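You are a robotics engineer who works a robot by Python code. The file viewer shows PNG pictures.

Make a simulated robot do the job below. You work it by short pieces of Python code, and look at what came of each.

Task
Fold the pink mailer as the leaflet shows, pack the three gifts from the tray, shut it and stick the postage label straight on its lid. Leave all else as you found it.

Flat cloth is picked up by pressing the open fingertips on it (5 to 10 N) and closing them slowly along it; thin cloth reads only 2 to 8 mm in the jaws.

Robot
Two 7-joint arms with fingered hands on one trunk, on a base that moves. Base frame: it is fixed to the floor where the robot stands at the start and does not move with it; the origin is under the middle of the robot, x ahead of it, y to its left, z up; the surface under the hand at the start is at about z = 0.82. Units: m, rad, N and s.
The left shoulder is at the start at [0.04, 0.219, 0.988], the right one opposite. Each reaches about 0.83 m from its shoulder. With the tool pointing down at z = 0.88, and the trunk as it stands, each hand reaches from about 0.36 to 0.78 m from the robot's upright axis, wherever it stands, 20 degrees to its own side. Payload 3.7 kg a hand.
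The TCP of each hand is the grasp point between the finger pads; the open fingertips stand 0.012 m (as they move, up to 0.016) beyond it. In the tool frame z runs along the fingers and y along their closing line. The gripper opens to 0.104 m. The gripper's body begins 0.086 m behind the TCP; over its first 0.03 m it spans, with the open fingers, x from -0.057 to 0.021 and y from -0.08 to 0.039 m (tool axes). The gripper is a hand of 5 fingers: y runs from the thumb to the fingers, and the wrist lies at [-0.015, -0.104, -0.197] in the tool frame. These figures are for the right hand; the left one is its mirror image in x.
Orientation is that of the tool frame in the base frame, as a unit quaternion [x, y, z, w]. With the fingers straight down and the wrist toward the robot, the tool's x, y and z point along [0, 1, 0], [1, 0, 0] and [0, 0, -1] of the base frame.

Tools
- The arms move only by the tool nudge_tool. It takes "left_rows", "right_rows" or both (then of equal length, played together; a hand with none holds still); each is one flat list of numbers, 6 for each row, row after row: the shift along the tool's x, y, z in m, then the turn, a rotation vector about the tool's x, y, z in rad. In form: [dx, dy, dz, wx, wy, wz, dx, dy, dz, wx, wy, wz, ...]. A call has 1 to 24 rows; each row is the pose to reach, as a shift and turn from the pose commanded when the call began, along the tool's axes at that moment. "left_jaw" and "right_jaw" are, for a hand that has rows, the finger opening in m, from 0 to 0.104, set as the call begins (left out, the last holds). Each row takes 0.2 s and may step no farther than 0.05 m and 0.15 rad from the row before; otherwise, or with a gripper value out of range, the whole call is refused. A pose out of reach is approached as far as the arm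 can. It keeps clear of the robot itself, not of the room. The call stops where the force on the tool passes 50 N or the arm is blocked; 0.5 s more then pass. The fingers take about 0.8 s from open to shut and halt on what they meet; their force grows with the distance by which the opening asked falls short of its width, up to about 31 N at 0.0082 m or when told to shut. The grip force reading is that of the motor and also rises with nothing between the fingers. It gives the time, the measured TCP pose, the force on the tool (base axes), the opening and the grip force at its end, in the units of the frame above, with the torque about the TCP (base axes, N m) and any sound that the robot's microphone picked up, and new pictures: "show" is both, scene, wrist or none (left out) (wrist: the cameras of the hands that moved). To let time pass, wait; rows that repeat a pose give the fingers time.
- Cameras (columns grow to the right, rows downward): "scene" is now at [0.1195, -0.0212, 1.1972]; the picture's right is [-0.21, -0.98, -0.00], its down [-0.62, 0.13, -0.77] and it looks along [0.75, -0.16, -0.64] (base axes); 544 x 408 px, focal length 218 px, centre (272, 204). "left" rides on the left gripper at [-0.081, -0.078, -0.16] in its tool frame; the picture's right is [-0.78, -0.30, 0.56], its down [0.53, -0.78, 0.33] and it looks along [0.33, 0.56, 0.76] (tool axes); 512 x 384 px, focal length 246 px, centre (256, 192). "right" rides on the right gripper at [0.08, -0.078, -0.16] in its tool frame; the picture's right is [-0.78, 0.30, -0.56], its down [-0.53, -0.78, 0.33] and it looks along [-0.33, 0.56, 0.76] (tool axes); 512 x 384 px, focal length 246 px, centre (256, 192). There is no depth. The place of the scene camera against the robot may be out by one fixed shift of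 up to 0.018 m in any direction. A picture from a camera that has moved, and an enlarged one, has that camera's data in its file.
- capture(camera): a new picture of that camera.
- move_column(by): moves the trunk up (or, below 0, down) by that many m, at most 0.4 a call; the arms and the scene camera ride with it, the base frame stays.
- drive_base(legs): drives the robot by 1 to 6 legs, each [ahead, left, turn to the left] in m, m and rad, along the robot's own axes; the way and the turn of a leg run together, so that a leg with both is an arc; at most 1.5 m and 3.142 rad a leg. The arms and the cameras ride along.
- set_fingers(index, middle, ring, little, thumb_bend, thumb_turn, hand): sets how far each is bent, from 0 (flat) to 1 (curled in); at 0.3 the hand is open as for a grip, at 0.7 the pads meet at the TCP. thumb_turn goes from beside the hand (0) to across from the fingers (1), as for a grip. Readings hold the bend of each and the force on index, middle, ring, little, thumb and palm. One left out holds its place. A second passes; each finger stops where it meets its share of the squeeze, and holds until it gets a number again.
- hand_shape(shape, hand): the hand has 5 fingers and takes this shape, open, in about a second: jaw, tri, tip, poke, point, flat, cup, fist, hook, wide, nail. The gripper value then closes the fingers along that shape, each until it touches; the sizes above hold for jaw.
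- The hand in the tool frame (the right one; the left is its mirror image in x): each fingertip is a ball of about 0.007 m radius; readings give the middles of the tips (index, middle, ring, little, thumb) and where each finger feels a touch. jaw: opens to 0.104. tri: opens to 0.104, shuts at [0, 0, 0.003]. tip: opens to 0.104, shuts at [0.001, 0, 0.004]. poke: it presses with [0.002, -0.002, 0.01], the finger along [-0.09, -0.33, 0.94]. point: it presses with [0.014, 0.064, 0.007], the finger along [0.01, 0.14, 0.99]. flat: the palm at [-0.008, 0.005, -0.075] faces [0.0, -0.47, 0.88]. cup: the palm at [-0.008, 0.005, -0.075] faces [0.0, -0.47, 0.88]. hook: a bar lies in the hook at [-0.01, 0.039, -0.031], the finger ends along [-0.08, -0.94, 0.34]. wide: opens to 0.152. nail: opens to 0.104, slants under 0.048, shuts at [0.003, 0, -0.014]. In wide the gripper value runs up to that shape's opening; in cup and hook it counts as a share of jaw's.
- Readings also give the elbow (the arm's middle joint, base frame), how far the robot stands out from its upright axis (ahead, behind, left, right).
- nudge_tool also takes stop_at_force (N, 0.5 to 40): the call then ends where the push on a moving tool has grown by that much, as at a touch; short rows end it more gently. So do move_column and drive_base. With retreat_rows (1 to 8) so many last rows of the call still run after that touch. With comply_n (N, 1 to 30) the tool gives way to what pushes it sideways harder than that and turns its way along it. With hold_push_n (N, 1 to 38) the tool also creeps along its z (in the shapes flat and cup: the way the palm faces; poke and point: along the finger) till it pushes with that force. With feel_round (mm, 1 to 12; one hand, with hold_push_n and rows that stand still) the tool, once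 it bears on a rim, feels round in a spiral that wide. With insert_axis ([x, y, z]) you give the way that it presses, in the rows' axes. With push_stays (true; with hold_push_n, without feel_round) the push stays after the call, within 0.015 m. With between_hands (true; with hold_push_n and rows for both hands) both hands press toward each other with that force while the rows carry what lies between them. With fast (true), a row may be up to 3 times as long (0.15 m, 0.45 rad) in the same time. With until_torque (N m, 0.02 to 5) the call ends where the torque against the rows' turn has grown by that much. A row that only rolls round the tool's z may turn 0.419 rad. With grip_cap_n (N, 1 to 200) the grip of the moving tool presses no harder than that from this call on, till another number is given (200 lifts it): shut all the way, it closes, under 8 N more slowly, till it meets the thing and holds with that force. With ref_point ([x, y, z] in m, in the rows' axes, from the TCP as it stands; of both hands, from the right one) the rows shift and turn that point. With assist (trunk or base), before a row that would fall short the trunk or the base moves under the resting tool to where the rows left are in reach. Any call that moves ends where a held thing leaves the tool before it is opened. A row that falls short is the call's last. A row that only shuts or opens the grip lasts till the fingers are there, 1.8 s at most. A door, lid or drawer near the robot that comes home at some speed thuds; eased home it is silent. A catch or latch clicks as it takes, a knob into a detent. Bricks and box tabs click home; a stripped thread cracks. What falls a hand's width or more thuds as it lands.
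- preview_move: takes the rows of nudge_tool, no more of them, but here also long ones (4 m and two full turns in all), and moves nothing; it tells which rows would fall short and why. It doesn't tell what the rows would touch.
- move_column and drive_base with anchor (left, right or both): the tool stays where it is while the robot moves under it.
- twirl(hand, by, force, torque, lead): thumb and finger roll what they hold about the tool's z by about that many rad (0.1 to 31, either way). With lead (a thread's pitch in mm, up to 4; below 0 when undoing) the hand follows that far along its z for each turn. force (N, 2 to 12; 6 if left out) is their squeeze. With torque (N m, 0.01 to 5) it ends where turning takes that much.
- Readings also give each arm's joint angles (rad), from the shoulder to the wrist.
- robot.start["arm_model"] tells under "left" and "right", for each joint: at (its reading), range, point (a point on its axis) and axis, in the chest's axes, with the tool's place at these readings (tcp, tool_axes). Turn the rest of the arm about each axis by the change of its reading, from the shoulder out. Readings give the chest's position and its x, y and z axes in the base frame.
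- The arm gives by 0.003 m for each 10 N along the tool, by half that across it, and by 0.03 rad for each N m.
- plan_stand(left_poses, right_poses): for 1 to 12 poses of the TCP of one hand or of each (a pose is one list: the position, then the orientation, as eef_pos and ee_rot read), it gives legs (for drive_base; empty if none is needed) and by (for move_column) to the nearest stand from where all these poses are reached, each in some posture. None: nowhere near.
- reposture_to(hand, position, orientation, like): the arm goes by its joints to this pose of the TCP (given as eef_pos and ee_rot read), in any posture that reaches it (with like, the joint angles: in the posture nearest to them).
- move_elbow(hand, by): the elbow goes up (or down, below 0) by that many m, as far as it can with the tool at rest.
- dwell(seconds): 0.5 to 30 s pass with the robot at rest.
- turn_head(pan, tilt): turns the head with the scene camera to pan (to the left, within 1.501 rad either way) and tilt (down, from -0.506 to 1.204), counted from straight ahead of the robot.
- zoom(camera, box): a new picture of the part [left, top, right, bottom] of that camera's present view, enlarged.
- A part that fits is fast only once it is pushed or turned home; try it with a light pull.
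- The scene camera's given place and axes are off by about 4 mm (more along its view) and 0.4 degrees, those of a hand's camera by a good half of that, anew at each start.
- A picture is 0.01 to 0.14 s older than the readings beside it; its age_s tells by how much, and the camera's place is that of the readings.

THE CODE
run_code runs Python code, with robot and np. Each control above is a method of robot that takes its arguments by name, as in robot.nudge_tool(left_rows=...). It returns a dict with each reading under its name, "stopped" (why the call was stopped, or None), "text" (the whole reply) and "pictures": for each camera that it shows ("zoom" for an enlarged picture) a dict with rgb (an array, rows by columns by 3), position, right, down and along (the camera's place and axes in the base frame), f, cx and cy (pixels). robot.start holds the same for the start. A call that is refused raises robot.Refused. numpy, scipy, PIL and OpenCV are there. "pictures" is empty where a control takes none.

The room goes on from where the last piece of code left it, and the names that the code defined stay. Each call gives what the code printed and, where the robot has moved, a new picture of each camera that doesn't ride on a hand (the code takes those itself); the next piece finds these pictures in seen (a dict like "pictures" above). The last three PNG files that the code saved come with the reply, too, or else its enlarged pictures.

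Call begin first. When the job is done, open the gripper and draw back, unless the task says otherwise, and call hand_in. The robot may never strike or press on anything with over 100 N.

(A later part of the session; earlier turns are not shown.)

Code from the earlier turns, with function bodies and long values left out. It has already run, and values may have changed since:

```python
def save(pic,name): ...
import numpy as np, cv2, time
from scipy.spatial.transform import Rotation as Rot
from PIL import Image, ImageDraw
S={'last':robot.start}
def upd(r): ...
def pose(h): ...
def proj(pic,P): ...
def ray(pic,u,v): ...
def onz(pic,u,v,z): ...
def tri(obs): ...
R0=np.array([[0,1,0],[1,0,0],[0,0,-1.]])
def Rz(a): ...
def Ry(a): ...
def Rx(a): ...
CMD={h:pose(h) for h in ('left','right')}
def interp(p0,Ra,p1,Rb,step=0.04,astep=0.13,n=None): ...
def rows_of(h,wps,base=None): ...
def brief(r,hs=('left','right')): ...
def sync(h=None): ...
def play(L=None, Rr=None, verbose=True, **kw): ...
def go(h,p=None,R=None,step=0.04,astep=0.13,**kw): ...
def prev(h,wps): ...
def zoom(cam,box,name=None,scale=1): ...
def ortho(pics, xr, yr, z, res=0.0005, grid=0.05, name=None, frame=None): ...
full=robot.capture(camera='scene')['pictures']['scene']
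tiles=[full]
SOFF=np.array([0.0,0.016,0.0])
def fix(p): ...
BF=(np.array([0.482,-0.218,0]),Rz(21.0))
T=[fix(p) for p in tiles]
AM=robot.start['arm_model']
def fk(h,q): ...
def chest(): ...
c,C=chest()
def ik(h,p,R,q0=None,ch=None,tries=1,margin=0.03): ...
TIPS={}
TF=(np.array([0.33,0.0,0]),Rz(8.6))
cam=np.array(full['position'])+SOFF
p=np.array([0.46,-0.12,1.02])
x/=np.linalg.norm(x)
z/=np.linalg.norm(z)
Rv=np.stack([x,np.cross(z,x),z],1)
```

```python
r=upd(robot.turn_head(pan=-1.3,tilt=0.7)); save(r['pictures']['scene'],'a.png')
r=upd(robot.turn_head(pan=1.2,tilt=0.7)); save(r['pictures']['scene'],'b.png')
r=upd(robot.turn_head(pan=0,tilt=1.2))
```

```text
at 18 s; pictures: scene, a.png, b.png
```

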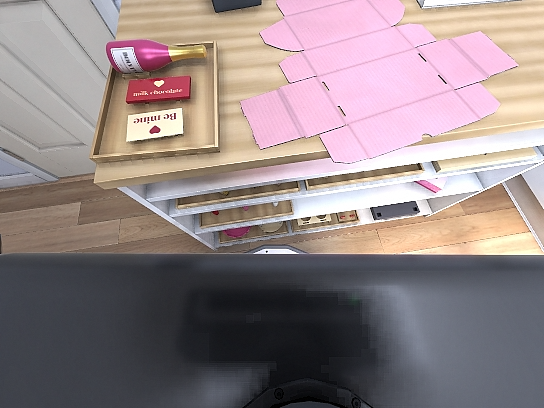

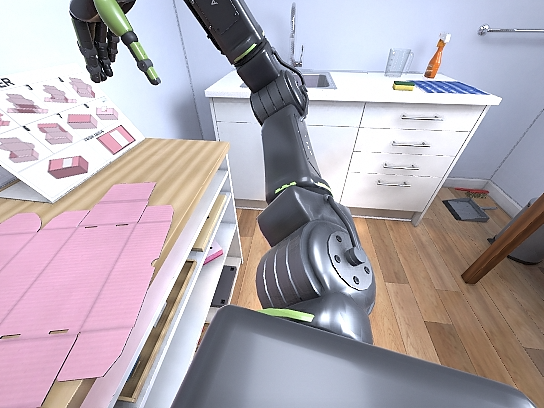

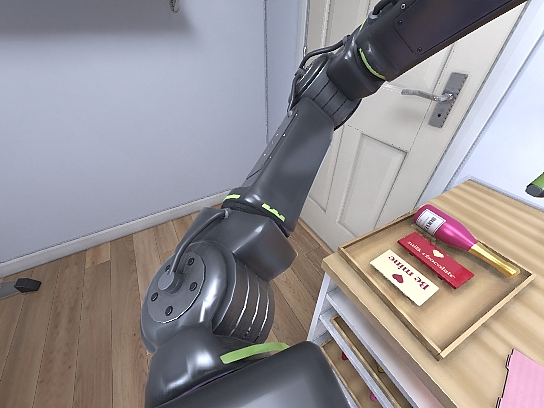

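```python
r=upd(robot.move_column(by=0.14))
r=upd(robot.turn_head(pan=0,tilt=0.85))
r=upd(robot.drive_base(legs=[[-0.05,0,0],[0,0,0.161],[-0.025,-0.298,0]]))
print(r['text']); sync()
```

```text
t: 25.1
left_eef_pos: [0.3338, -0.0692, 1.2245]
left_ee_rot: [0.648, 0.762, 0.0, -0.001]
left_contact_force: [-0.3, -0.7, -0.4]
left_torque: [0.06, -0.02, 0.02]
left_opening: 0.1034
left_grasp_force: 0.2
left_shape: jaw
left_bend: [0.3, 0.3, 0.3, 0.3, 0.3, 0.97]
left_finger forces: [0.0, 0.0, 0.0, 0.0, 0.0, 0.1]
left_fingertips: [[-0.0058, 0.0579, 0.0028], [0.0108, 0.0594, 0.0041], [0.0285, 0.0607, -0.0003], [0.044, 0.0565, -0.0187], [0.0, -0.0588, 0.0023]]
left_joint angles: [2.011, 0.726, -1.018, 1.915, 1.564, -2.011, 1.145]
left_elbow: [0.1605, 0.1593, 1.2467]
right_eef_pos: [0.4342, -0.6437, 1.2614]
right_ee_rot: [0.649, 0.761, 0.002, -0.001]
right_contact_force: [0.1, -0.4, -0.5]
right_torque: [0.02, 0.0, 0.02]
right_opening: 0.1028
right_grasp_force: 0.0
right_shape: jaw
right_bend: [0.32, 0.3, 0.3, 0.3, 0.3, 0.97]
right_finger forces: [0.1, 0.0, 0.0, 0.0, 0.0, 0.0]
right_fingertips: [[0.0061, 0.0551, 0.0045], [-0.0108, 0.059, 0.004], [-0.0277, 0.0589, -0.0002], [-0.0427, 0.0575, -0.0197], [-0.0001, -0.0603, 0.0024]]
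right_joint angles: [2.18, 1.168, -1.15, 1.529, -1.606, 1.955, -2.791]
right_elbow: [0.2023, -0.7676, 1.2219]
trunk travel left (down, up): [-0.366, 0.105]
robot x, y, heading: [-0.0241, -0.295, 0.158]
stands out: [0.476, 0.365, 0.486, 0.576]
chest position: [-0.0247, -0.2985, 1.1301]
chest axes: [[0.987, 0.1606, -0.0009], [-0.1606, 0.987, 0.005], [0.0017, -0.0048, 1.0]]
head pan, tilt: [0.0, 0.85]
at 25 s; pictures: scene
```

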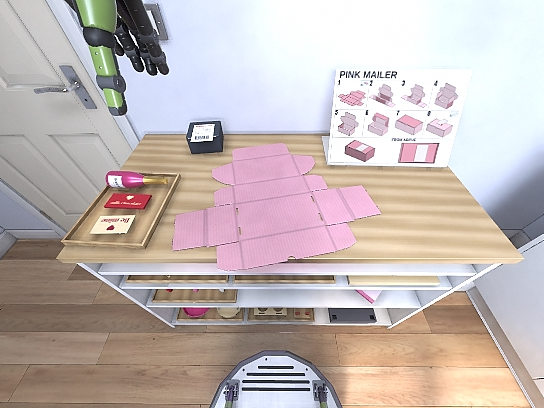

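```python
WR=Rz(8.9); WO=np.array([0.33,0,0.82])+Rz(8.6)@np.array([-0.027,-0.24,0])
def toW(p): return WR.T@(np.array(p)-WO)
def toB(p): return WR@np.array(p)+WO
def pose(h):
    r=S['last']; return toW(r[h+'_eef_pos']), WR.T@Rot.from_quat(r[h+'_ee_rot']).as_matrix()
def chest():
    r=S['last']; return toW(r['chest position']), WR.T@np.array(r['chest axes']).T
SOFFW=WR.T@SOFF
def wpic(p,scene=False):
    q=dict(p); q['position']=toW(p['position'])+(SOFFW if scene else 0)
    for k in ('right','down','along'): q[k]=WR.T@np.array(p[k])
    return q
def cap(cam,name=None,scale=1):
    p=wpic(robot.capture(camera=cam)['pictures'][cam],cam=='scene')
    if name: show(p,name,scale)
    return p
def show(p,name,scale=1,pts=None,lines=None):
    im=Image.fromarray(p['rgb'])
    if scale!=1: im=im.resize((int(im.width*scale),int(im.height*scale)),Image.LANCZOS)
    d=ImageDraw.Draw(im)
    if pts is not None:
        for u,v in proj(p,np.array(pts))*scale: d.ellipse([u-3,v-3,u+3,v+3],outline=(0,255,255))
    if lines is not None:
        for ln in lines:
            ln=np.array(ln)
            if (((ln-p['position'])@p['along'])>0.01).all(): d.line([tuple(x) for x in proj(p,ln)*scale],fill=(0,200,0))
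    im.save(name)
def zoom(cam,box,name=None,scale=1):
    p=wpic(robot.zoom(camera=cam,box=[float(x) for x in box])['pictures']['zoom'],cam=='scene')
    if name: show(p,name,scale)
    return p
def zat(cam,P,half,name=None,scale=2):
    # zoom round a world point, half = half width in m
    f=cap(cam); u,v=proj(f,P)[0]; w=half*f['f']/((np.array(P)-f['position'])@f['along'])
    H,W=f['rgb'].shape[:2]
    return zoom(cam,[max(0,u-w),max(0,v-w*.75),min(W,u+w),min(H,v+w*.75)],name,scale)
def tips(h):
    p,R=pose(h); return p+np.array(S['last'][h+'_fingertips'])@R.T
def force(h): return WR.T@np.array(S['last'][h+'_contact_force'])
def brief(r,hs=('left','right')):
    s='t=%.1f stop=%s'%(r['t'],r['stopped'])
    for h in hs:
        s+='\n %s p=%s F=%s open=%.4f g=%.1f ff=%s idx=%s'%(h,pose(h)[0],force(h).round(1),r[h+'_opening'],r[h+'_grasp_force'],r[h+'_finger forces'],tips(h)[0])
    print(s)
sync(); print(CMD, chest())
def ori(yaw=0,pitch=0,roll=0):
    # yaw: ccw from above; pitch>0: fingers swing forward (wrist lower); roll about the forward axis
    return Rz(yaw)@Rx(roll)@Ry(-pitch)@R0
qR=np.array(S['last']['right_joint angles']); qRf=qR.copy(); qRf[4]+=np.pi; qRf[5]*=-1; qRf[6]+=np.pi
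for h,sg,q0s in (('left',-1,[None]),('right',1,[qR,qRf])):
  for q0 in q0s:
    print(h)
    for p,yaw,pitch in (([0.12,-0.05,0.03],0,0),([0.12,-0.05,0.03],45,0),([0.12,-0.12,0.03],90,0),([0.12,-0.2,0.03],90,45),([0.0,-0.05,0.03],45,60),([0.0,-0.1,0.03],10,60),([0.25,-0.12,0.05],120,30),([0.25,-0.12,0.05],135,0)):
        p=np.array(p)*[1,sg,1]
        e,q,el=ik(h,p,ori(yaw*sg,pitch),q0); print('  ',p,yaw,pitch,'%.3f'%e,q.round(2),el.round(2))
f=cap('scene'); 
tl=[f]+[zoom('scene',[u,v,u+110,v+82]) for u in (50,155,260,365) for v in (125,200)]
ortho(tl,(-0.1,0.6),(-0.6,0.65),0.0,res=0.001,name='a.png');
```

```text
{'left': (array([0.0213, 0.1709, 0.4045]), array([[-0.006 ,  1.    , -0.0013],
       [ 1.    ,  0.006 ,  0.0015],
       [ 0.0015, -0.0013, -1.    ]])), 'right': (array([ 0.0316, -0.4122,  0.4414]), array([[-0.0032,  1.    ,  0.0017],
       [ 1.    ,  0.0032,  0.0041],
       [ 0.0041,  0.0017, -1.    ]]))} (array([-0.3684, -0.0002,  0.3101]), array([[ 1.    , -0.006 ,  0.0009],
       [ 0.006 ,  1.    , -0.005 ],
       [-0.0009,  0.005 ,  1.    ]]))
left
   [0.12 0.05 0.03] 0 0 0.000 [ 1.32  0.48 -1.55  1.9   0.69 -1.45  1.46] [-0.05  0.35  0.24]
   [0.12 0.05 0.03] 45 0 0.000 [ 1.2   0.63 -1.37  1.82  1.03 -1.02  0.43] [-0.08  0.39  0.22]
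   [0.12 0.12 0.03] 90 0 0.000 [ 1.14  0.68 -1.18  1.5   1.73 -1.22 -0.9 ] [-0.09  0.41  0.21]
   [0.12 0.2  0.03] 90 45 0.000 [ 0.8   0.77 -0.87  1.04  2.52 -1.43 -1.73] [-0.15  0.43  0.16]
   [0.   0.05 0.03] 45 60 0.000 [-0.33  0.46 -0.34  2.14 -1.11  0.28  1.43] [-0.41  0.35  0.03]
   [0.   0.1  0.03] 10 60 0.000 [ 0.84  0.74 -2.07  2.24 -1.2  -1.69  1.85] [-0.16  0.42  0.14]
   [0.25 0.12 0.05] 120 30 0.078 [ 1.38  0.12 -0.97  0.06  2.   -1.92 -2.  ] [-0.03  0.28  0.24]
   [0.25 0.12 0.05] 135 0 0.047 [ 1.48 -0.03 -1.23  0.06  1.73 -1.83 -2.21] [-0.02  0.24  0.27]
right
   [ 0.12 -0.05  0.03] 0 0 0.000 [ 1.42  0.5  -1.67  1.91 -2.41  1.4  -1.61] [-0.04 -0.35  0.26]
   [ 0.12 -0.05  0.03] 45 0 0.000 [ 1.36  0.67 -1.58  1.84 -2.07  0.91 -2.63] [-0.07 -0.4   0.25]
   [ 0.12 -0.12  0.03] 90 0 0.076 [ 2.01  0.58 -2.54  1.93 -1.95  0.11 -2.97] [-0.07 -0.38  0.41]
   [ 0.12 -0.2   0.03] 90 45 0.000 [ 1.54  0.75 -2.43  1.06 -2.66 -1.38 -2.31] [-0.09 -0.42  0.29]
   [ 0.   -0.05  0.03] 45 60 0.005 [-0.19  0.73 -0.57  2.14 -2.83 -0.15 -2.97] [-0.36 -0.42  0.07]
   [ 0.   -0.1   0.03] 10 60 0.073 [-0.53  0.44 -0.18  2.26 -2.83 -0.01 -2.97] [-0.46 -0.35  0.05]
   [ 0.25 -0.12  0.05] 120 30 0.371 [ 0.63  0.28 -0.03  1.27 -1.6   1.86 -2.97] [-0.13 -0.36  0.1 ]
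   [ 0.25 -0.12  0.05] 135 0 0.487 [ 0.73  0.9  -0.75  1.43 -1.47  1.45 -2.97] [-0.18 -0.43  0.12]
right
   [ 0.12 -0.05  0.03] 0 0 0.000 [ 1.42  0.5  -1.67  1.91  0.74 -1.4   1.53] [-0.04 -0.35  0.26]
   [ 0.12 -0.05  0.03] 45 0 0.000 [ 1.36  0.67 -1.58  1.84  1.07 -0.91  0.52] [-0.07 -0.4   0.25]
   [ 0.12 -0.12  0.03] 90 0 0.000 [ 1.31  0.74 -1.44  1.52  1.88 -1.09 -0.93] [-0.09 -0.42  0.25]
   [ 0.12 -0.2   0.03] 90 45 0.000 [ 0.93  0.85 -1.17  1.06  2.74 -1.36 -1.83] [-0.14 -0.44  0.18]
   [ 0.   -0.05  0.03] 45 60 0.000 [ 1.24  0.85 -2.37  2.15 -1.42 -1.16  2.34] [-0.12 -0.45  0.22]
   [ 0.   -0.1   0.03] 10 60 0.000 [ 0.83  0.76 -2.07  2.25 -1.2  -1.69  1.85] [-0.16 -0.42  0.14]
   [ 0.25 -0.12  0.05] 120 30 0.076 [ 1.38  0.13 -1.25  0.06  2.29 -1.92 -2.  ] [-0.02 -0.28  0.24]
   [ 0.25 -0.12  0.05] 135 0 0.040 [ 1.46  0.15 -1.42  0.41  1.96 -1.72 -2.06] [-0.01 -0.2   0.28]
at 25 s; pictures: a.png
```

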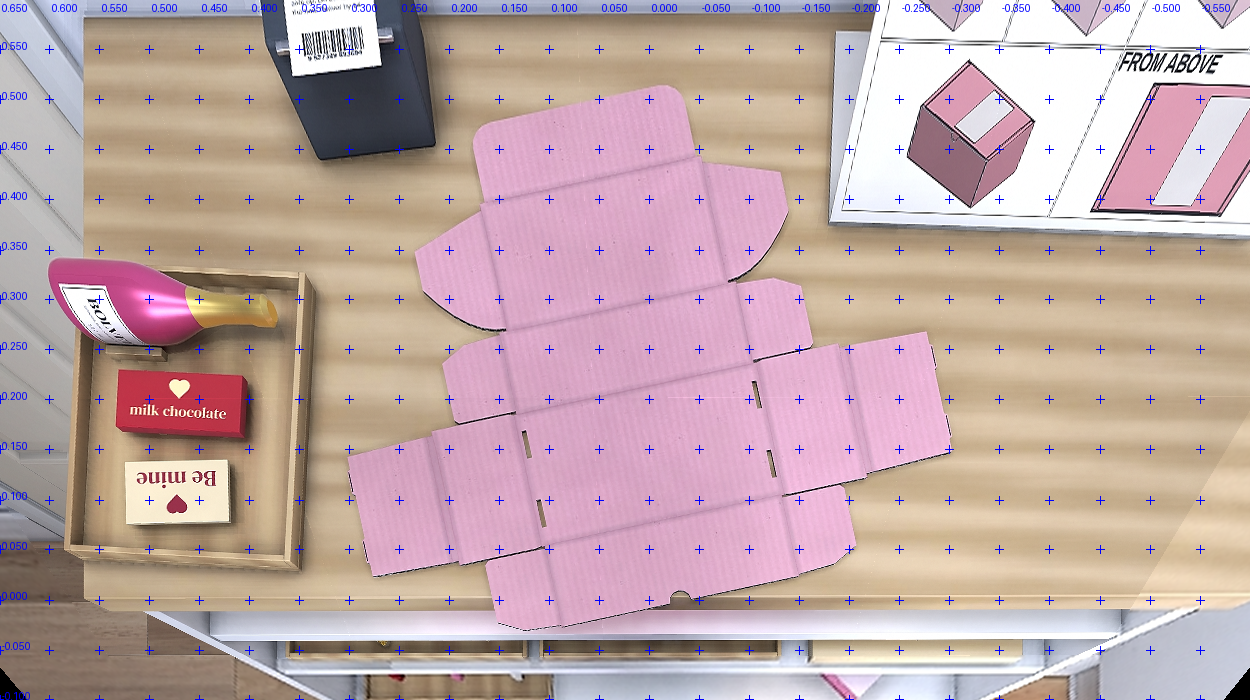

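```python
def repost(h,p,R,like=None):
    a=dict(hand=h,position=[float(x) for x in toB(p)],orientation=[float(x) for x in Rot.from_matrix(WR@R).as_quat()])
    if like is not None: a['like']=[float(x) for x in like]
    r=upd(robot.reposture_to(**a)); sync(h); brief(r,[h]); print(r[h+'_joint angles']); return r
r=go('left',[0.06,0.27,0.25],ori(-30,0))
r=go('right',[0.06,-0.30,0.28],ori(20,20)); print(r['right_joint angles'])
q=np.array(r['right_joint angles']); q[4]+=np.pi; q[5]*=-1; q[6]+=np.pi
try: repost('right',[0.06,-0.30,0.28],ori(20,20),q)
except robot.Refused as e: print(e)
```

```text
>> ["left joints allow a turn about the tool's z of: [2.967, -2.967]"]
t=27.3 stop=None
 left p=[0.0578 0.2726 0.2501] F=[ 0.  -1.2 -0.1] open=0.1034 g=0.0 ff=[0.1, 0.1, 0.0, 0.0, 0.0, 0.1] idx=[0.1049 0.2384 0.2472]
 >> ["right joints allow a turn about the tool's z of: [5.934, 0.0]"]
t=29.3 stop=None
 right p=[ 0.0607 -0.2985  0.2818] F=[ 0.8  0.5 -0.1] open=0.1028 g=0.0 ff=[0.1, 0.1, 0.0, 0.1, 0.1, 0.0] idx=[ 0.1085 -0.2743  0.2965]
[1.714, 1.564, -1.236, 2.203, -1.62, 1.011, -2.758]
t=34.6 stop=None
 right p=[ 0.0595 -0.3008  0.2803] F=[-0.1 -0.1 -0.1] open=0.1028 g=0.1 ff=[0.1, 0.1, 0.0, 0.1, 0.0, 0.1] idx=[ 0.1075 -0.2768  0.2949]
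[1.323, 1.574, -0.85, 2.211, 1.52, -1.005, 0.386]
at 35 s; pictures: scene
```

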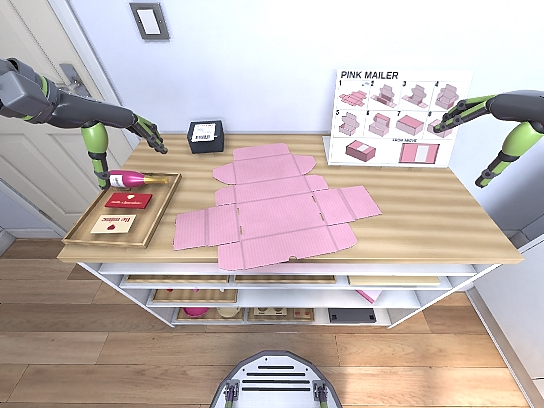

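```python
f=cap('scene'); cam=f['position']; print(cam)
p=np.array([0.10,-0.02,0.25])
x=cam-(p+np.array([0,-0.04,0.04])); x/=np.linalg.norm(x)
z=np.array([0,0.8,-0.6]); z-=x*(x@z); z/=np.linalg.norm(z)
Rv=np.stack([x,np.cross(z,x),z],1)
print(ik('right',p,Rv))
r=go('right',p,Rv)
def handview(h,x0=0.0):
    p,R=pose(h); z=zat('scene',p+R@np.array([0,-0.01,-0.07]),0.2)
    # frame: image up = -z tool, left = +y tool
    F=np.stack([-R[:,2],R[:,1],R[:,0]],1)
    return ortho([z],(-0.03,0.22),(-0.15,0.13),x0,res=0.0005,grid=0.02,frame=(p,F))
ims=[]
for sh in ('jaw','point','poke','flat','tip','hook'):
    upd(robot.hand_shape(shape=sh,hand='right')); upd(robot.dwell(seconds=0.7)); ims.append(handview('right'))
Image.fromarray(np.vstack([np.hstack(ims[:3]),np.hstack(ims[3:])])).save('a.png')
```

```text
[-0.2562  0.0217  0.5028]
(np.float64(0.00013025165700776241), array([ 0.9733,  0.7861, -0.8486,  1.7807,  2.2841, -0.6545, -0.4567]), array([-0.1276, -0.4263,  0.1876]))
 >> ["right joints allow a turn about the tool's z of: [0.349, -2.618]"]
t=37.0 stop=None
 right p=[ 0.1003 -0.0166  0.2508] F=[-0.1 -0.2 -0.3] open=0.1028 g=0.1 ff=[0.0, 0.1, 0.2, 0.1, 0.0, 0.0] idx=[0.1234 0.0165 0.2891]
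at 49 s; pictures: scene, a.png
```

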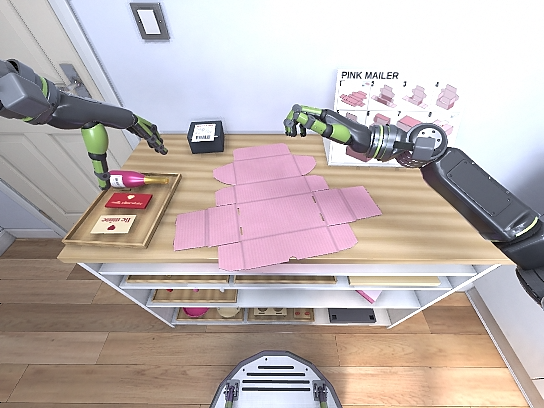

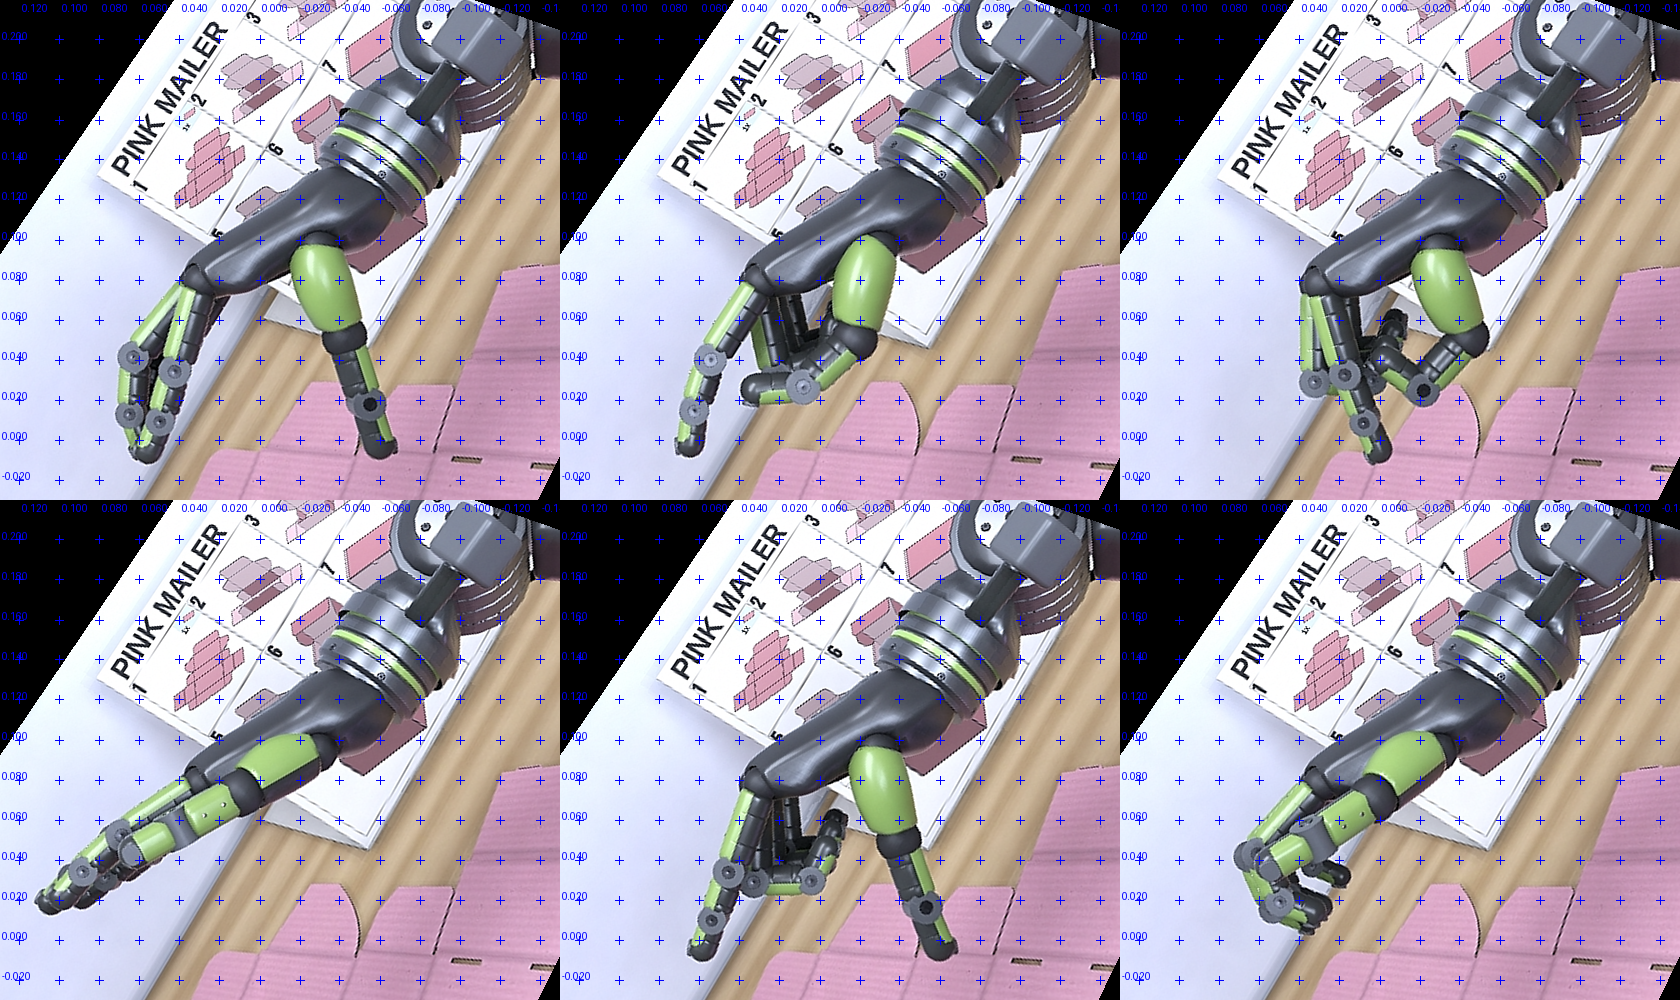

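```python
# ---- model of the blank
def mir(P): return [(x,-y) for x,y in P]
earF=[(-0.070,0.122),(-0.070,0.180),(-0.075,0.185),(-0.133,0.185),(-0.146,0.160),(-0.149,0.122)]
earB=[(-x,y) for x,y in earF]
dust=[(0.152,0.113),(0.160,0.140),(0.180,0.167),(0.208,0.188),(0.248,0.188),(0.274,0.113)]
def rect(x0,x1,y0,y1): return [(x0,y0),(x1,y0),(x1,y1),(x0,y1)]
so=rect(-0.0685,0.0685,0.1245,0.209); sp=rect(-0.064,0.064,0.209,0.2155); si=[(-0.064,0.2155),(0.064,0.2155),(0.0615,0.297),(-0.0615,0.297)]
PAN={'base':(None,None,None,rect(-0.0675,0.0675,-0.1245,0.1245)),
 'f':('base',(-0.0675,0),(0,1),rect(-0.151,-0.0675,-0.122,0.122)),
 'b':('base',(0.0675,0),(0,-1),rect(0.0675,0.151,-0.122,0.122)),
 'lid':('b',(0.151,0),(0,-1),rect(0.151,0.281,-0.113,0.113)),
 'tuck':('lid',(0.281,0),(0,-1),[(0.281,-0.109),(0.342,-0.109),(0.355,-0.103),(0.36,-0.09),(0.36,0.09),(0.355,0.103),(0.342,0.109),(0.281,0.109)])}
for s,sg in (('l',1),('r',-1)):
    m=(lambda P:P) if sg>0 else mir
    PAN['ef'+s]=('f',(0,0.122*sg),(sg,0),m(earF)); PAN['eb'+s]=('b',(0,0.122*sg),(sg,0),m(earB))
    PAN['d'+s]=('lid',(0,0.113*sg),(sg,0),m(dust))
    PAN['so'+s]=('base',(0,0.1245*sg),(sg,0),m(so)); PAN['sp'+s]=('so'+s,(0,0.209*sg),(sg,0),m(sp)); PAN['si'+s]=('sp'+s,(0,0.2155*sg),(sg,0),m(si))
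BOX=dict(x=0.146,y=0.0,yaw=12.3,z=0.0)
def ptf(name,B=None):
    B=B or BOX
    if name=='base': return Rz(B['yaw'])@Ry(B.get('pitch',0))@Rx(B.get('roll',0)),np.array([B['x'],B['y'],B['z']])
    par,p,a,_=PAN[name]; R,t=ptf(par,B)
    Ri=Rot.from_rotvec(np.array([a[0],a[1],0.])*np.radians(B.get(name,0))).as_matrix(); p=np.array([p[0],p[1],0.])
    return R@Ri,R@(p-Ri@p)+t
def pp(name,X,Y,Z=0.0,B=None,**ov):
    B=dict(B or BOX,**ov); R,t=ptf(name,B); return R@np.array([X,Y,Z])+t
def outlines(B=None,names=None):
    return [[pp(n,x,y,B=B) for x,y in PAN[n][3]+PAN[n][3][:1]] for n in (names or PAN)]
upd(robot.hand_shape(shape='jaw',hand='right'))
r=go('right',pp('base',0.02,-0.01,0.12),ori(82.3))
r=go('right',pp('base',0.02,-0.01,0.03),ori(82.3))
print(r['right_joint angles'])
r=go('right',pp('base',0.02,-0.01,-0.005),ori(82.3),step=0.002,stop_at_force=3)
print(tips('right'))
z=zat('scene',pp('base',0.05,0),0.33); show(z,'a.png',2,lines=outlines(),pts=tips('right'))
z=cap('right'); show(z,'b.png',2,lines=outlines(),pts=tips('right'))
```

```text
>> ["right joints allow a turn about the tool's z of: [3.316, -1.047]"]
t=52.0 stop=None
 right p=[ 0.1686 -0.0046  0.1201] F=[ 0.3 -0.   0.8] open=0.1008 g=0.1 ff=[0.1, 0.0, 0.0, 0.0, 0.1, 0.0] idx=[0.1698 0.0538 0.117 ]
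 >> ["right joints allow a turn about the tool's z of: [3.316, -0.873]"]
t=53.8 stop=None
 right p=[ 0.1703 -0.0058  0.0287] F=[-0.1 -0.6 -0.7] open=0.1008 g=0.0 ff=[0.1, 0.1, 0.0, 0.1, 0.0, 0.0] idx=[0.1714 0.0526 0.0256]
[1.258, 0.398, -1.316, 1.271, 1.656, -1.082, -0.696]
 ! right err 0.0194 0.006
 >> ["right joints allow a turn about the tool's z of: [3.316, -0.873]", "stopped in row 11 (right hand): the force on the tool changed by as much as was asked; the commanded pose now lies on the row's line, as far along as the tool got"]
t=56.5 stop=stopped in row 11 (right hand): the force on the tool changed by as much as was asked; the commanded pose now lies on the row's line, as far along as the tool got
 right p=[ 0.1681 -0.005   0.0144] F=[-0.1 -0.5  2.4] open=0.1013 g=0.1 ff=[0.0, 2.2, 0.0, 0.0, 0.0, 0.0] idx=[0.1692 0.0534 0.0117]
[[ 0.1692  0.0534  0.0117]
 [ 0.1867  0.0517  0.0107]
 [ 0.203   0.0506  0.0141]
 [ 0.2182  0.0458  0.0343]
 [ 0.1599 -0.0651  0.0116]]
at 57 s; pictures: scene, a.png, b.png
```

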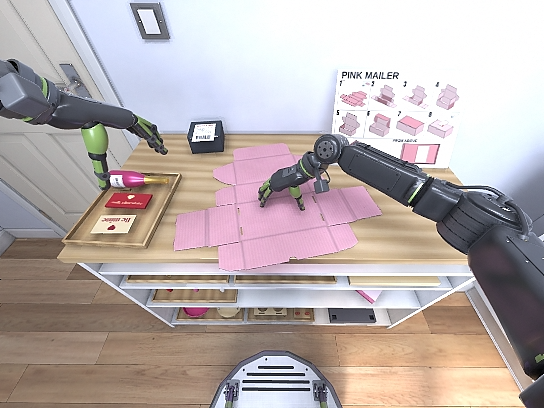

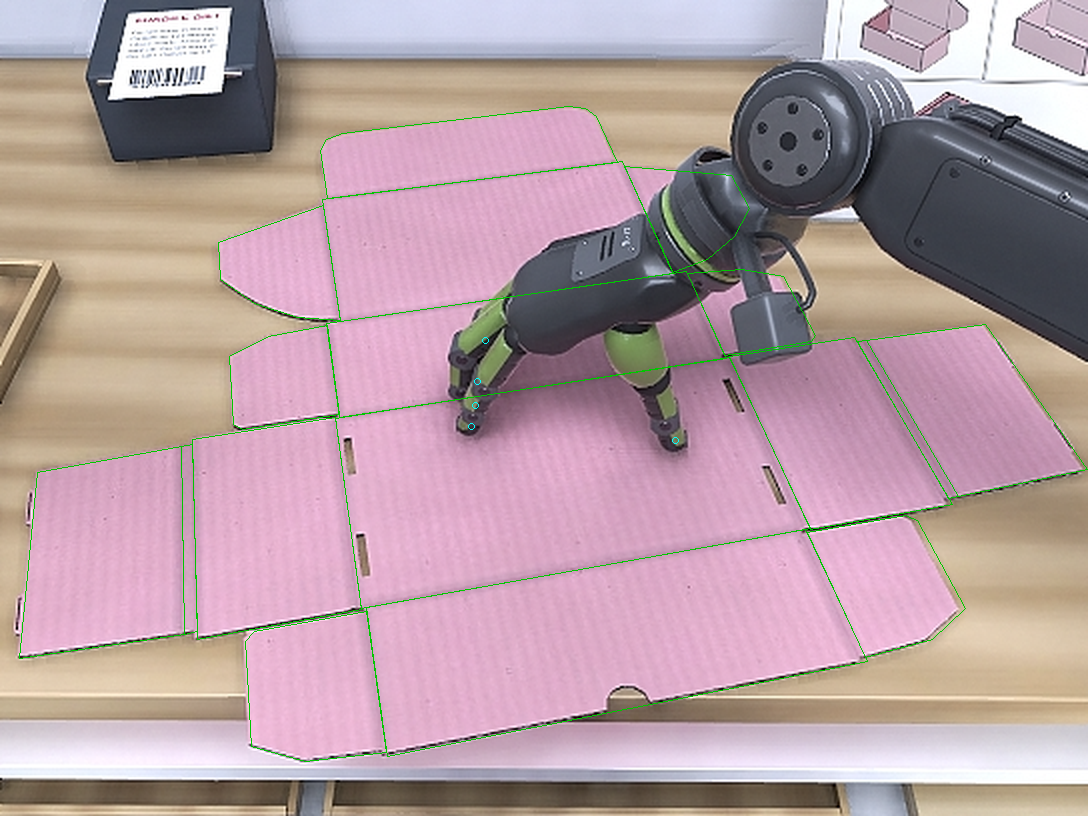

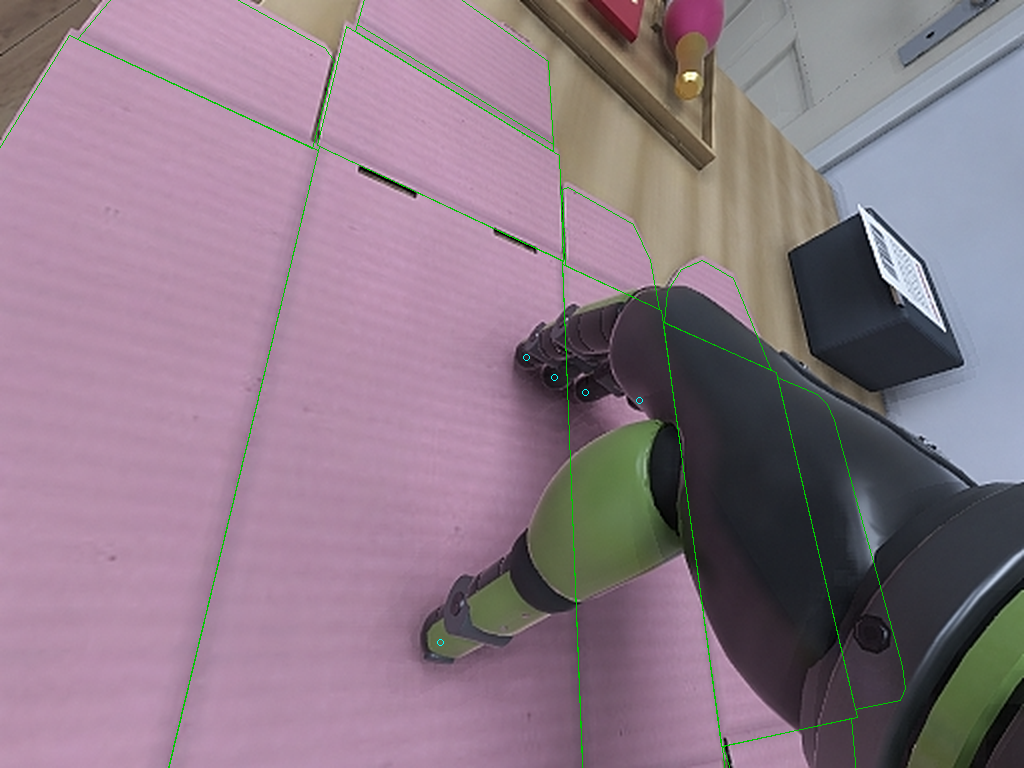

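```python
def play(L=None,Rr=None,verbose=True,**kw):
    n=max(len(L or []),len(Rr or []))
    W={}
    if L: W['left']=list(L)+[L[-1]]*(n-len(L))
    if Rr: W['right']=list(Rr)+[Rr[-1]]*(n-len(Rr))
    for i in range(0,n,24):
        a={h+'_rows':rows_of(h,w[i:i+24]) for h,w in W.items()}
        r=upd(robot.nudge_tool(**a,**kw))
        bad=False
        for h,w in W.items():
            pt,Rt=w[i:i+24][-1]; pm,Rm=pose(h)
            e=np.linalg.norm(pm-pt); ea=np.linalg.norm(Rot.from_matrix(Rm.T@Rt).as_rotvec())
            if r['stopped'] or e>0.012 or ea>0.1:
                CMD[h]=(pm,Rm); bad=True
                print(' !',h,'err %.4f %.3f'%(e,ea))
            elif 'hold_push_n' in kw or 'comply_n' in kw: CMD[h]=(pm,Rm)
            else: CMD[h]=(np.array(pt),Rt)
        extra=[l[:330] for l in r['text'].split('\n') if 'joints allow' not in l and 'by as much as was asked' not in l and not any(l.startswith(k) for k in ('t:','left_','right_','trunk travel','robot x','stands out','chest ','head pan'))]
        if extra: print(' >>',extra)
        if bad: break
    if verbose: brief(r,list(W))
    r['bad']=bad
    return r
def brief(r,hs=('left','right')):
    s='t=%.1f stop=%s'%(r['t'],(r['stopped'] or '')[:70])
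    for h in hs:
        s+='\n %s p=%s F=%s open=%.4f ff=%s idx=%s'%(h,pose(h)[0],force(h).round(1),r[h+'_opening'],r[h+'_finger forces'],tips(h)[0])
    print(s)
p,R=CMD['right']
r=go('right',p-[0,0,0.003],R)
r=play(None,[CMD['right']]*3)
print(tips('right'))
```

```text
t=57.1 stop=
 right p=[ 0.1694 -0.0056  0.0146] F=[-1.  -1.4  5.9] open=0.1011 ff=[0.0, 5.9, 0.0, 0.1, 0.1, 0.1] idx=[0.1705 0.0528 0.0121]
t=57.8 stop=
 right p=[ 0.1697 -0.0057  0.0143] F=[-0.2 -1.9  5.8] open=0.1010 ff=[0.1, 5.9, 0.1, 0.0, 0.0, 0.0] idx=[0.1707 0.0527 0.0119]
[[ 0.1707  0.0527  0.0119]
 [ 0.1882  0.0511  0.011 ]
 [ 0.2045  0.05    0.0144]
 [ 0.2197  0.0452  0.0346]
 [ 0.1616 -0.0657  0.0112]]
at 58 s; pictures: scene
```

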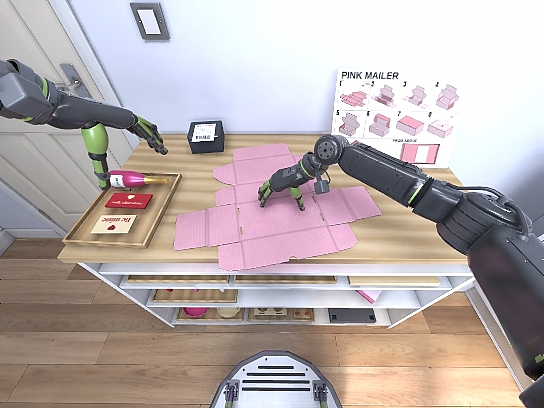

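```python
p,R=CMD['right']
r=go('right',p-[0,0,0.001],ori(82.3,1.2))
r=play(None,[CMD['right']]*2)
def drag(h,x,y,yaw,step=0.01,**kw):
    p,R=CMD[h]; c=np.array([BOX['x'],BOX['y'],0]); D=Rz(yaw-BOX['yaw'])
    r=go(h,np.array([x,y,0])+D@(p-c),D@R,step=step,astep=0.04,**kw)
    BOX.update(x=x,y=y,yaw=yaw); return r
if min(r['right_finger forces'][1],r['right_finger forces'][4])>1:
    drag('right',0.10,-0.015,5)
    z=zat('scene',pp('base',0.05,0),0.33); show(z,'a.png',2,lines=outlines(),pts=tips('right'))
```

```text
t=58.3 stop=
 right p=[ 0.1681 -0.0053  0.0123] F=[-0.8 -2.2  7.6] open=0.1014 ff=[0.0, 6.6, 0.1, 0.0, 0.9, 0.1] idx=[0.1693 0.0531 0.0106]
t=58.7 stop=
 right p=[ 0.168  -0.0053  0.0125] F=[-1.7 -1.4  7.1] open=0.1014 ff=[0.0, 6.7, 0.0, 0.0, 0.6, 0.0] idx=[0.169  0.0531 0.0109]
at 59 s; pictures: scene
```

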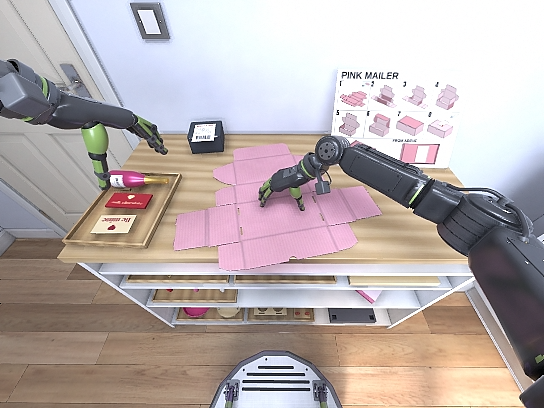

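```python
p,R=CMD['right']
r=go('right',p,ori(82.3,3.0))
r=play(None,[CMD['right']]*2)
if min(r['right_finger forces'][1],r['right_finger forces'][4])>1:
    drag('right',0.10,-0.015,5)
    z=zat('scene',pp('base',0.05,0),0.33); show(z,'a.png',2,lines=outlines(),pts=tips('right'))
```

```text
t=59.4 stop=
 right p=[ 0.1694 -0.0041  0.0121] F=[-0.8  0.4  5.6] open=0.0951 ff=[0.1, 0.0, 0.1, 0.0, 5.7, 0.1] idx=[0.1707 0.0543 0.0113]
t=60.1 stop=
 right p=[ 0.1692 -0.0046  0.0122] F=[ 0.7 -0.6  6. ] open=0.0956 ff=[0.0, 0.4, 0.0, 0.1, 5.4, 0.0] idx=[0.1707 0.0538 0.0113]
at 60 s; pictures: scene
```

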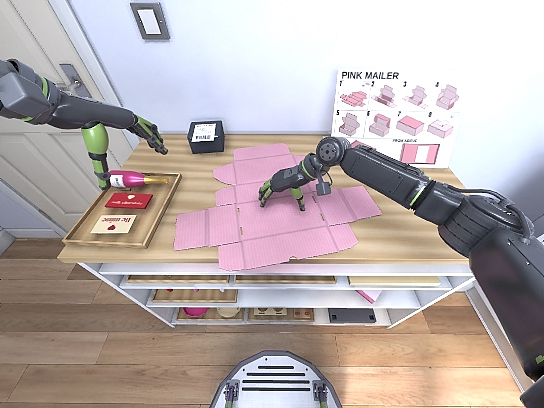

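```python
p,R=CMD['right']
r=go('right',p-[0,0,0.0015],ori(82.3,2.2))
r=play(None,[CMD['right']]*2); print(tips('right'))
drag('right',0.10,-0.015,5)
z=zat('scene',pp('base',0.05,0),0.33); show(z,'a.png',2,lines=outlines(),pts=tips('right'))
```

```text
t=62.6 stop=
 right p=[ 0.1686 -0.0069  0.0134] F=[ 0.4 -4.   7.7] open=0.0931 ff=[0.1, 4.0, 0.0, 0.0, 3.8, 0.0] idx=[0.1701 0.0515 0.0119]
t=63.2 stop=
 right p=[ 0.169  -0.0071  0.0134] F=[ 0.2 -2.5  8.2] open=0.0930 ff=[0.2, 3.0, 0.1, 0.0, 5.8, 0.0] idx=[0.1706 0.0513 0.0118]
[[ 0.1706  0.0513  0.0118]
 [ 0.1883  0.0501  0.0114]
 [ 0.2043  0.0483  0.0145]
 [ 0.2193  0.0431  0.0347]
 [ 0.1619 -0.0633  0.0093]]
t=65.0 stop=
 right p=[ 0.1237 -0.0228  0.013 ] F=[2.4 1.9 7.9] open=0.0925 ff=[0.1, 0.0, 0.0, 0.1, 7.9, 0.0] idx=[0.1322 0.035  0.0114]
at 65 s; pictures: scene, a.png
```

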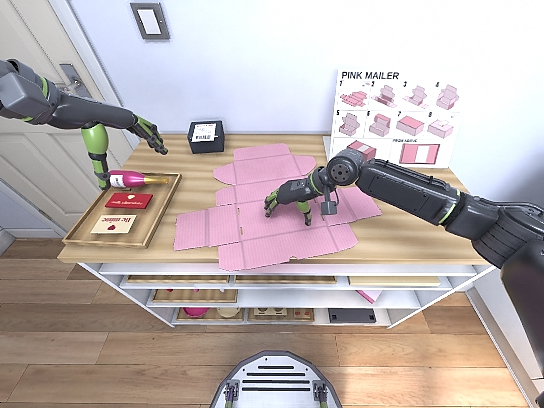

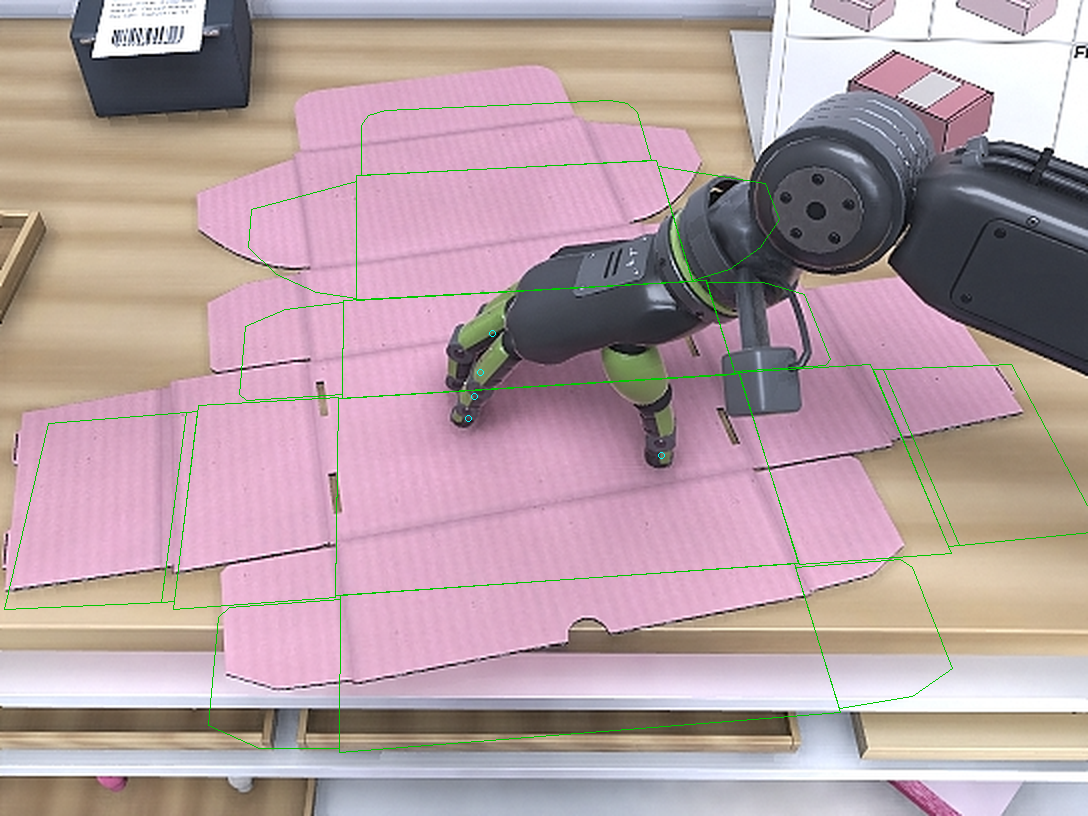

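```python
BOX.update(x=0.146,y=0.0,yaw=12.3)
MCP=np.array([[0.006,0.031,-0.078],[-0.011,0.036,-0.080],[-0.027,0.029,-0.083],[-0.042,0.018,-0.086]])
LL=[(0.046,0.040),(0.047,0.044),(0.046,0.043),(0.040,0.038)]
def spheres(h,tp=None):
    tp=np.array(S['last'][h+'_fingertips'] if tp is None else tp,float).copy()
    if h=='left': tp[:,0]*=-1
    out=[];nm=[]
    def seg(a,b,ra,rb,n,name):
        for t in np.linspace(0,1,n): out.append(np.r_[a+(b-a)*t,ra+(rb-ra)*t]); nm.append(name)
    for i,n in enumerate(('index','middle','ring','little')):
        a=MCP[i];b=tp[i];l1,l2=LL[i];d=np.linalg.norm(b-a);u=(b-a)/d
        w=np.array([0,u[2],-u[1]]);w/=np.linalg.norm(w)
        s=min(l1,(l1*l1-l2*l2+d*d)/(2*d)) if d<l1+l2 else d*l1/(l1+l2)
        k=a+u*s+w*(np.sqrt(max(0,l1*l1-s*s)) if d<l1+l2 else 0)
        seg(a,k,0.009,0.0085,5,n+'1')
        if d<0.065:
            v=b-k; w2=np.array([0,v[2],-v[1]]); w2/=np.linalg.norm(w2); m=k+v*0.55+w2*0.011
            seg(k,m,0.0085,0.008,3,n+'2'); seg(m,b,0.008,0.007,3,n+'2')
        else: seg(k,k+(b-k)*0.75,0.0085,0.0075,4,n+'2'); seg(b,b,0.007,0.007,1,n+'tip')
    a=np.array([0.005,-0.028,-0.095]);b=tp[4];d=np.linalg.norm(b-a);u=(b-a)/d
    w=np.array([0,-u[2],u[1]]);w/=np.linalg.norm(w);l1,l2=0.047,0.057
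    s=(l1*l1-l2*l2+d*d)/(2*d) if d<l1+l2 else d*l1/(l1+l2)
    k=a+u*s+w*(np.sqrt(max(0,l1*l1-s*s)) if d<l1+l2 else 0)
    seg(a,k,0.015,0.012,5,'thumb1'); seg(k,k+(b-k)*0.8,0.01,0.0085,5,'thumb2'); seg(b,b,0.008,0.008,1,'thumbtip')
    for i in range(4): seg(MCP[i]+[0,-0.006,-0.004],np.array([-0.015+(MCP[i][0]+0.018)*0.6,-0.04,-0.118]),0.012,0.018,6,'palm')
    for c,n in (((-0.015,-0.052,-0.135,0.034),'flange'),((-0.015,-0.075,-0.163,0.038),'flange'),((-0.015,-0.104,-0.197,0.055),'wrist'),((0.083,-0.087,-0.172,0.028),'cam'),((0.04,-0.075,-0.16,0.012),'cam')):
        out.append(np.array(c)); nm.append(n)
    out=np.array(out)
    if h=='left': out[:,0]*=-1
    return out,nm
def wsph(h,p,R,tp=None):
    s,nm=spheres(h,tp); return p+s[:,:3]@R.T,s[:,3],nm
def polydist(P,poly):
    poly=np.array(poly); a=poly; b=np.roll(poly,-1,0); e=b-a
    w=P[:,None,:2]-a[None]; t=np.clip((w*e).sum(-1)/(e*e).sum(-1),0,1)
    d=np.linalg.norm(w-t[...,None]*e,axis=-1).min(1)
    cr=e[None,:,0]*w[...,1]-e[None,:,1]*w[...,0]; ins=(cr>=0).all(1)|(cr<=0).all(1)
    return np.hypot(np.where(ins,0,d),P[:,2])
def boxdist(P,lo,hi):
    q=np.maximum(np.array(lo)-P,P-np.array(hi)); return np.linalg.norm(np.maximum(q,0),axis=1)+np.minimum(q.max(1),0)
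OBS={'table':([0,-0.57,-0.02],[0.58,0.62,0.001]),'tray':([0.03,0.345,0],[0.33,0.62,0.03]),'bottle':([0.23,0.37,0],[0.32,0.6,0.075]),'leaflet':([0.37,-0.6,0],[0.57,-0.17,0.33]),'disp':([0.435,0.255,0],[0.56,0.39,0.1])}
def clear(h,p,R,B=None,tp=None,other=None,thr=0.012,pr=True):
    P,rad,nm=wsph(h,np.array(p),R,tp); res={}
    for n in PAN:
        Rp,t=ptf(n,B); d=polydist((P-t)@Rp-[0,0,0.002],PAN[n][3])-rad-0.001; i=d.argmin(); res[n]=(d[i],nm[i])
    for n,(lo,hi) in OBS.items():
        d=boxdist(P,lo,hi)-rad; i=d.argmin(); res[n]=(d[i],nm[i])
    o='left' if h=='right' else 'right'
    P2,r2,n2=wsph(o,*(other if other is not None else CMD[o]))
    D=np.linalg.norm(P[:,None]-P2[None],axis=-1)-rad[:,None]-r2[None]; i,j=np.unravel_index(D.argmin(),D.shape); res['other']=(D[i,j],nm[i]+'/'+n2[j])
    s=' '.join('%s:%s %.0f'%(k,v[1],v[0]*1000) for k,v in res.items() if v[0]<(thr if k!='other' else thr+0.02))
    if pr: print(s)
    return s
def at_tip(h,P,R,i=0,tp=None):
    t=np.array(S['last'][h+'_fingertips'] if tp is None else tp)[i]; return (np.array(P)-R@t,R)
def ikpath(h,wps,q=None):
    out=[]
    for p,R in wps:
        e,q,el=ik(h,p,R,q); out.append(e)
    print('ik err mm',(np.array(out)*1000).round(0),q.round(2)); return q
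# lift the right hand a little, and shape the left one
p,R=CMD['right']; r=go('right',p+[0,0,0.04],R)
upd(robot.hand_shape(shape='point',hand='left')); r=upd(robot.set_fingers(index=0.0,hand='left')); r=upd(robot.dwell(seconds=0.5)); print(r['left_fingertips'],r['left_bend'])
r=upd(robot.drive_base(legs=[[-0.07,0,0]])); sync(); print(chest()[0],CMD['left'][0],CMD['right'][0])
```

```text
t=67.8 stop=
 right p=[ 0.1217 -0.0219  0.0496] F=[-0.  -0.1  0.2] open=0.0945 ff=[0.0, 0.0, 0.0, 0.0, 0.0, 0.0] idx=[0.1303 0.0359 0.0483]
[[-0.0127, 0.0959, -0.025], [0.0093, -0.0074, -0.0567], [0.0239, -0.0098, -0.0629], [0.0372, -0.01, -0.0667], [-0.0168, 0.031, -0.0246]] [0.0, 1.0, 1.0, 1.0, 1.0, 0.88]
[-0.4405  0.0059  0.3088] [-0.0122  0.2711  0.2518] [ 0.0508 -0.0219  0.0503]
at 74 s; pictures: scene
```

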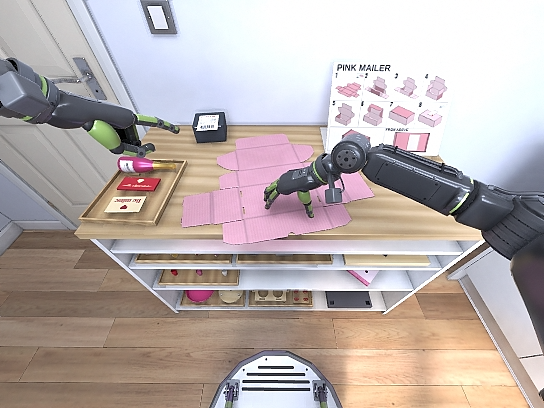

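```python
Ph=pp('base',0.026,-0.035,0.014); Rh=ori(92,2.0)
print(ik('right',Ph,Rh)); clear('right',Ph,Rh)
def front_wp(th,Y=0.095,rc=0.068,pitch=None,yaw=-35,h='left'):
    P=pp('f',-0.0675-rc,Y,-0.0075,f=th)
    if pitch is None: pitch=np.interp(th,[0,30,90,140],[39,32,12,0])
    return at_tip(h,P,ori(yaw,pitch))
wps=[]
for th in (-5,0,15,30,50,70,90,110,130,145):
    w=front_wp(th); wps.append(w); print(th,w[0],end=' '); clear('left',*w,B=dict(BOX,f=th),other=(Ph,Rh))
pre=(wps[0][0]+[-0.04,0.015,0],wps[0][1]); clear('left',*pre)
ikpath('left',interp(*CMD['left'],pre[0]+[0,0,0.12],pre[1])+[pre]+wps);
for th in (110,130,145): clear('right',Ph,Rh,B=dict(BOX,f=th))
```

```text
(np.float64(0.00016851959361649743), array([ 1.3707, -0.0288, -1.2241,  0.1894,  1.8765, -1.3549, -1.5147]), array([-0.0891, -0.1829,  0.2534]))
base:thumbtip -1 b:ringtip 6 table:thumbtip 1
-5 [-0.0466  0.1083 -0.0932] f:index2 -7 efl:index2 -3 table:indextip -1
0 [-0.0475  0.1081 -0.0873] f:index2 -6 efl:index2 -3 table:indextip -0
15 [-0.051   0.1109 -0.0657] f:index2 -2 efl:index2 0 table:indextip 4
30 [-0.0499  0.1145 -0.0445] f:index2 0 efl:index2 3
50 [-0.0435  0.1219 -0.0164] f:indextip 1 efl:index2 7
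70 [-0.0304  0.1299  0.007 ] f:indextip 1 efl:index2 12
90 [-0.0128  0.1381  0.0236] f:indextip 2
110 [0.0076 0.1451 0.0296] f:indextip 2
130 [0.0266 0.1513 0.0279] f:indextip 2
145 [0.0388 0.1548 0.0201] f:indextip 2

ik err mm [ 0.  0.  0.  6. 12.  6.  0.  0.  0.  0.  0.  0.  0.  0.  0.  0.  0.  0.] [ 1.35  0.92 -1.61  1.95  1.03 -0.86  0.58]
base:thumbtip -1 b:ringtip 6 table:thumbtip 1
base:thumbtip -1 b:ringtip 6 table:thumbtip 1
base:thumbtip -1 f:thumb2 2 b:ringtip 6 table:thumbtip 1
at 74 s; pictures: none, as the robot has not moved
```

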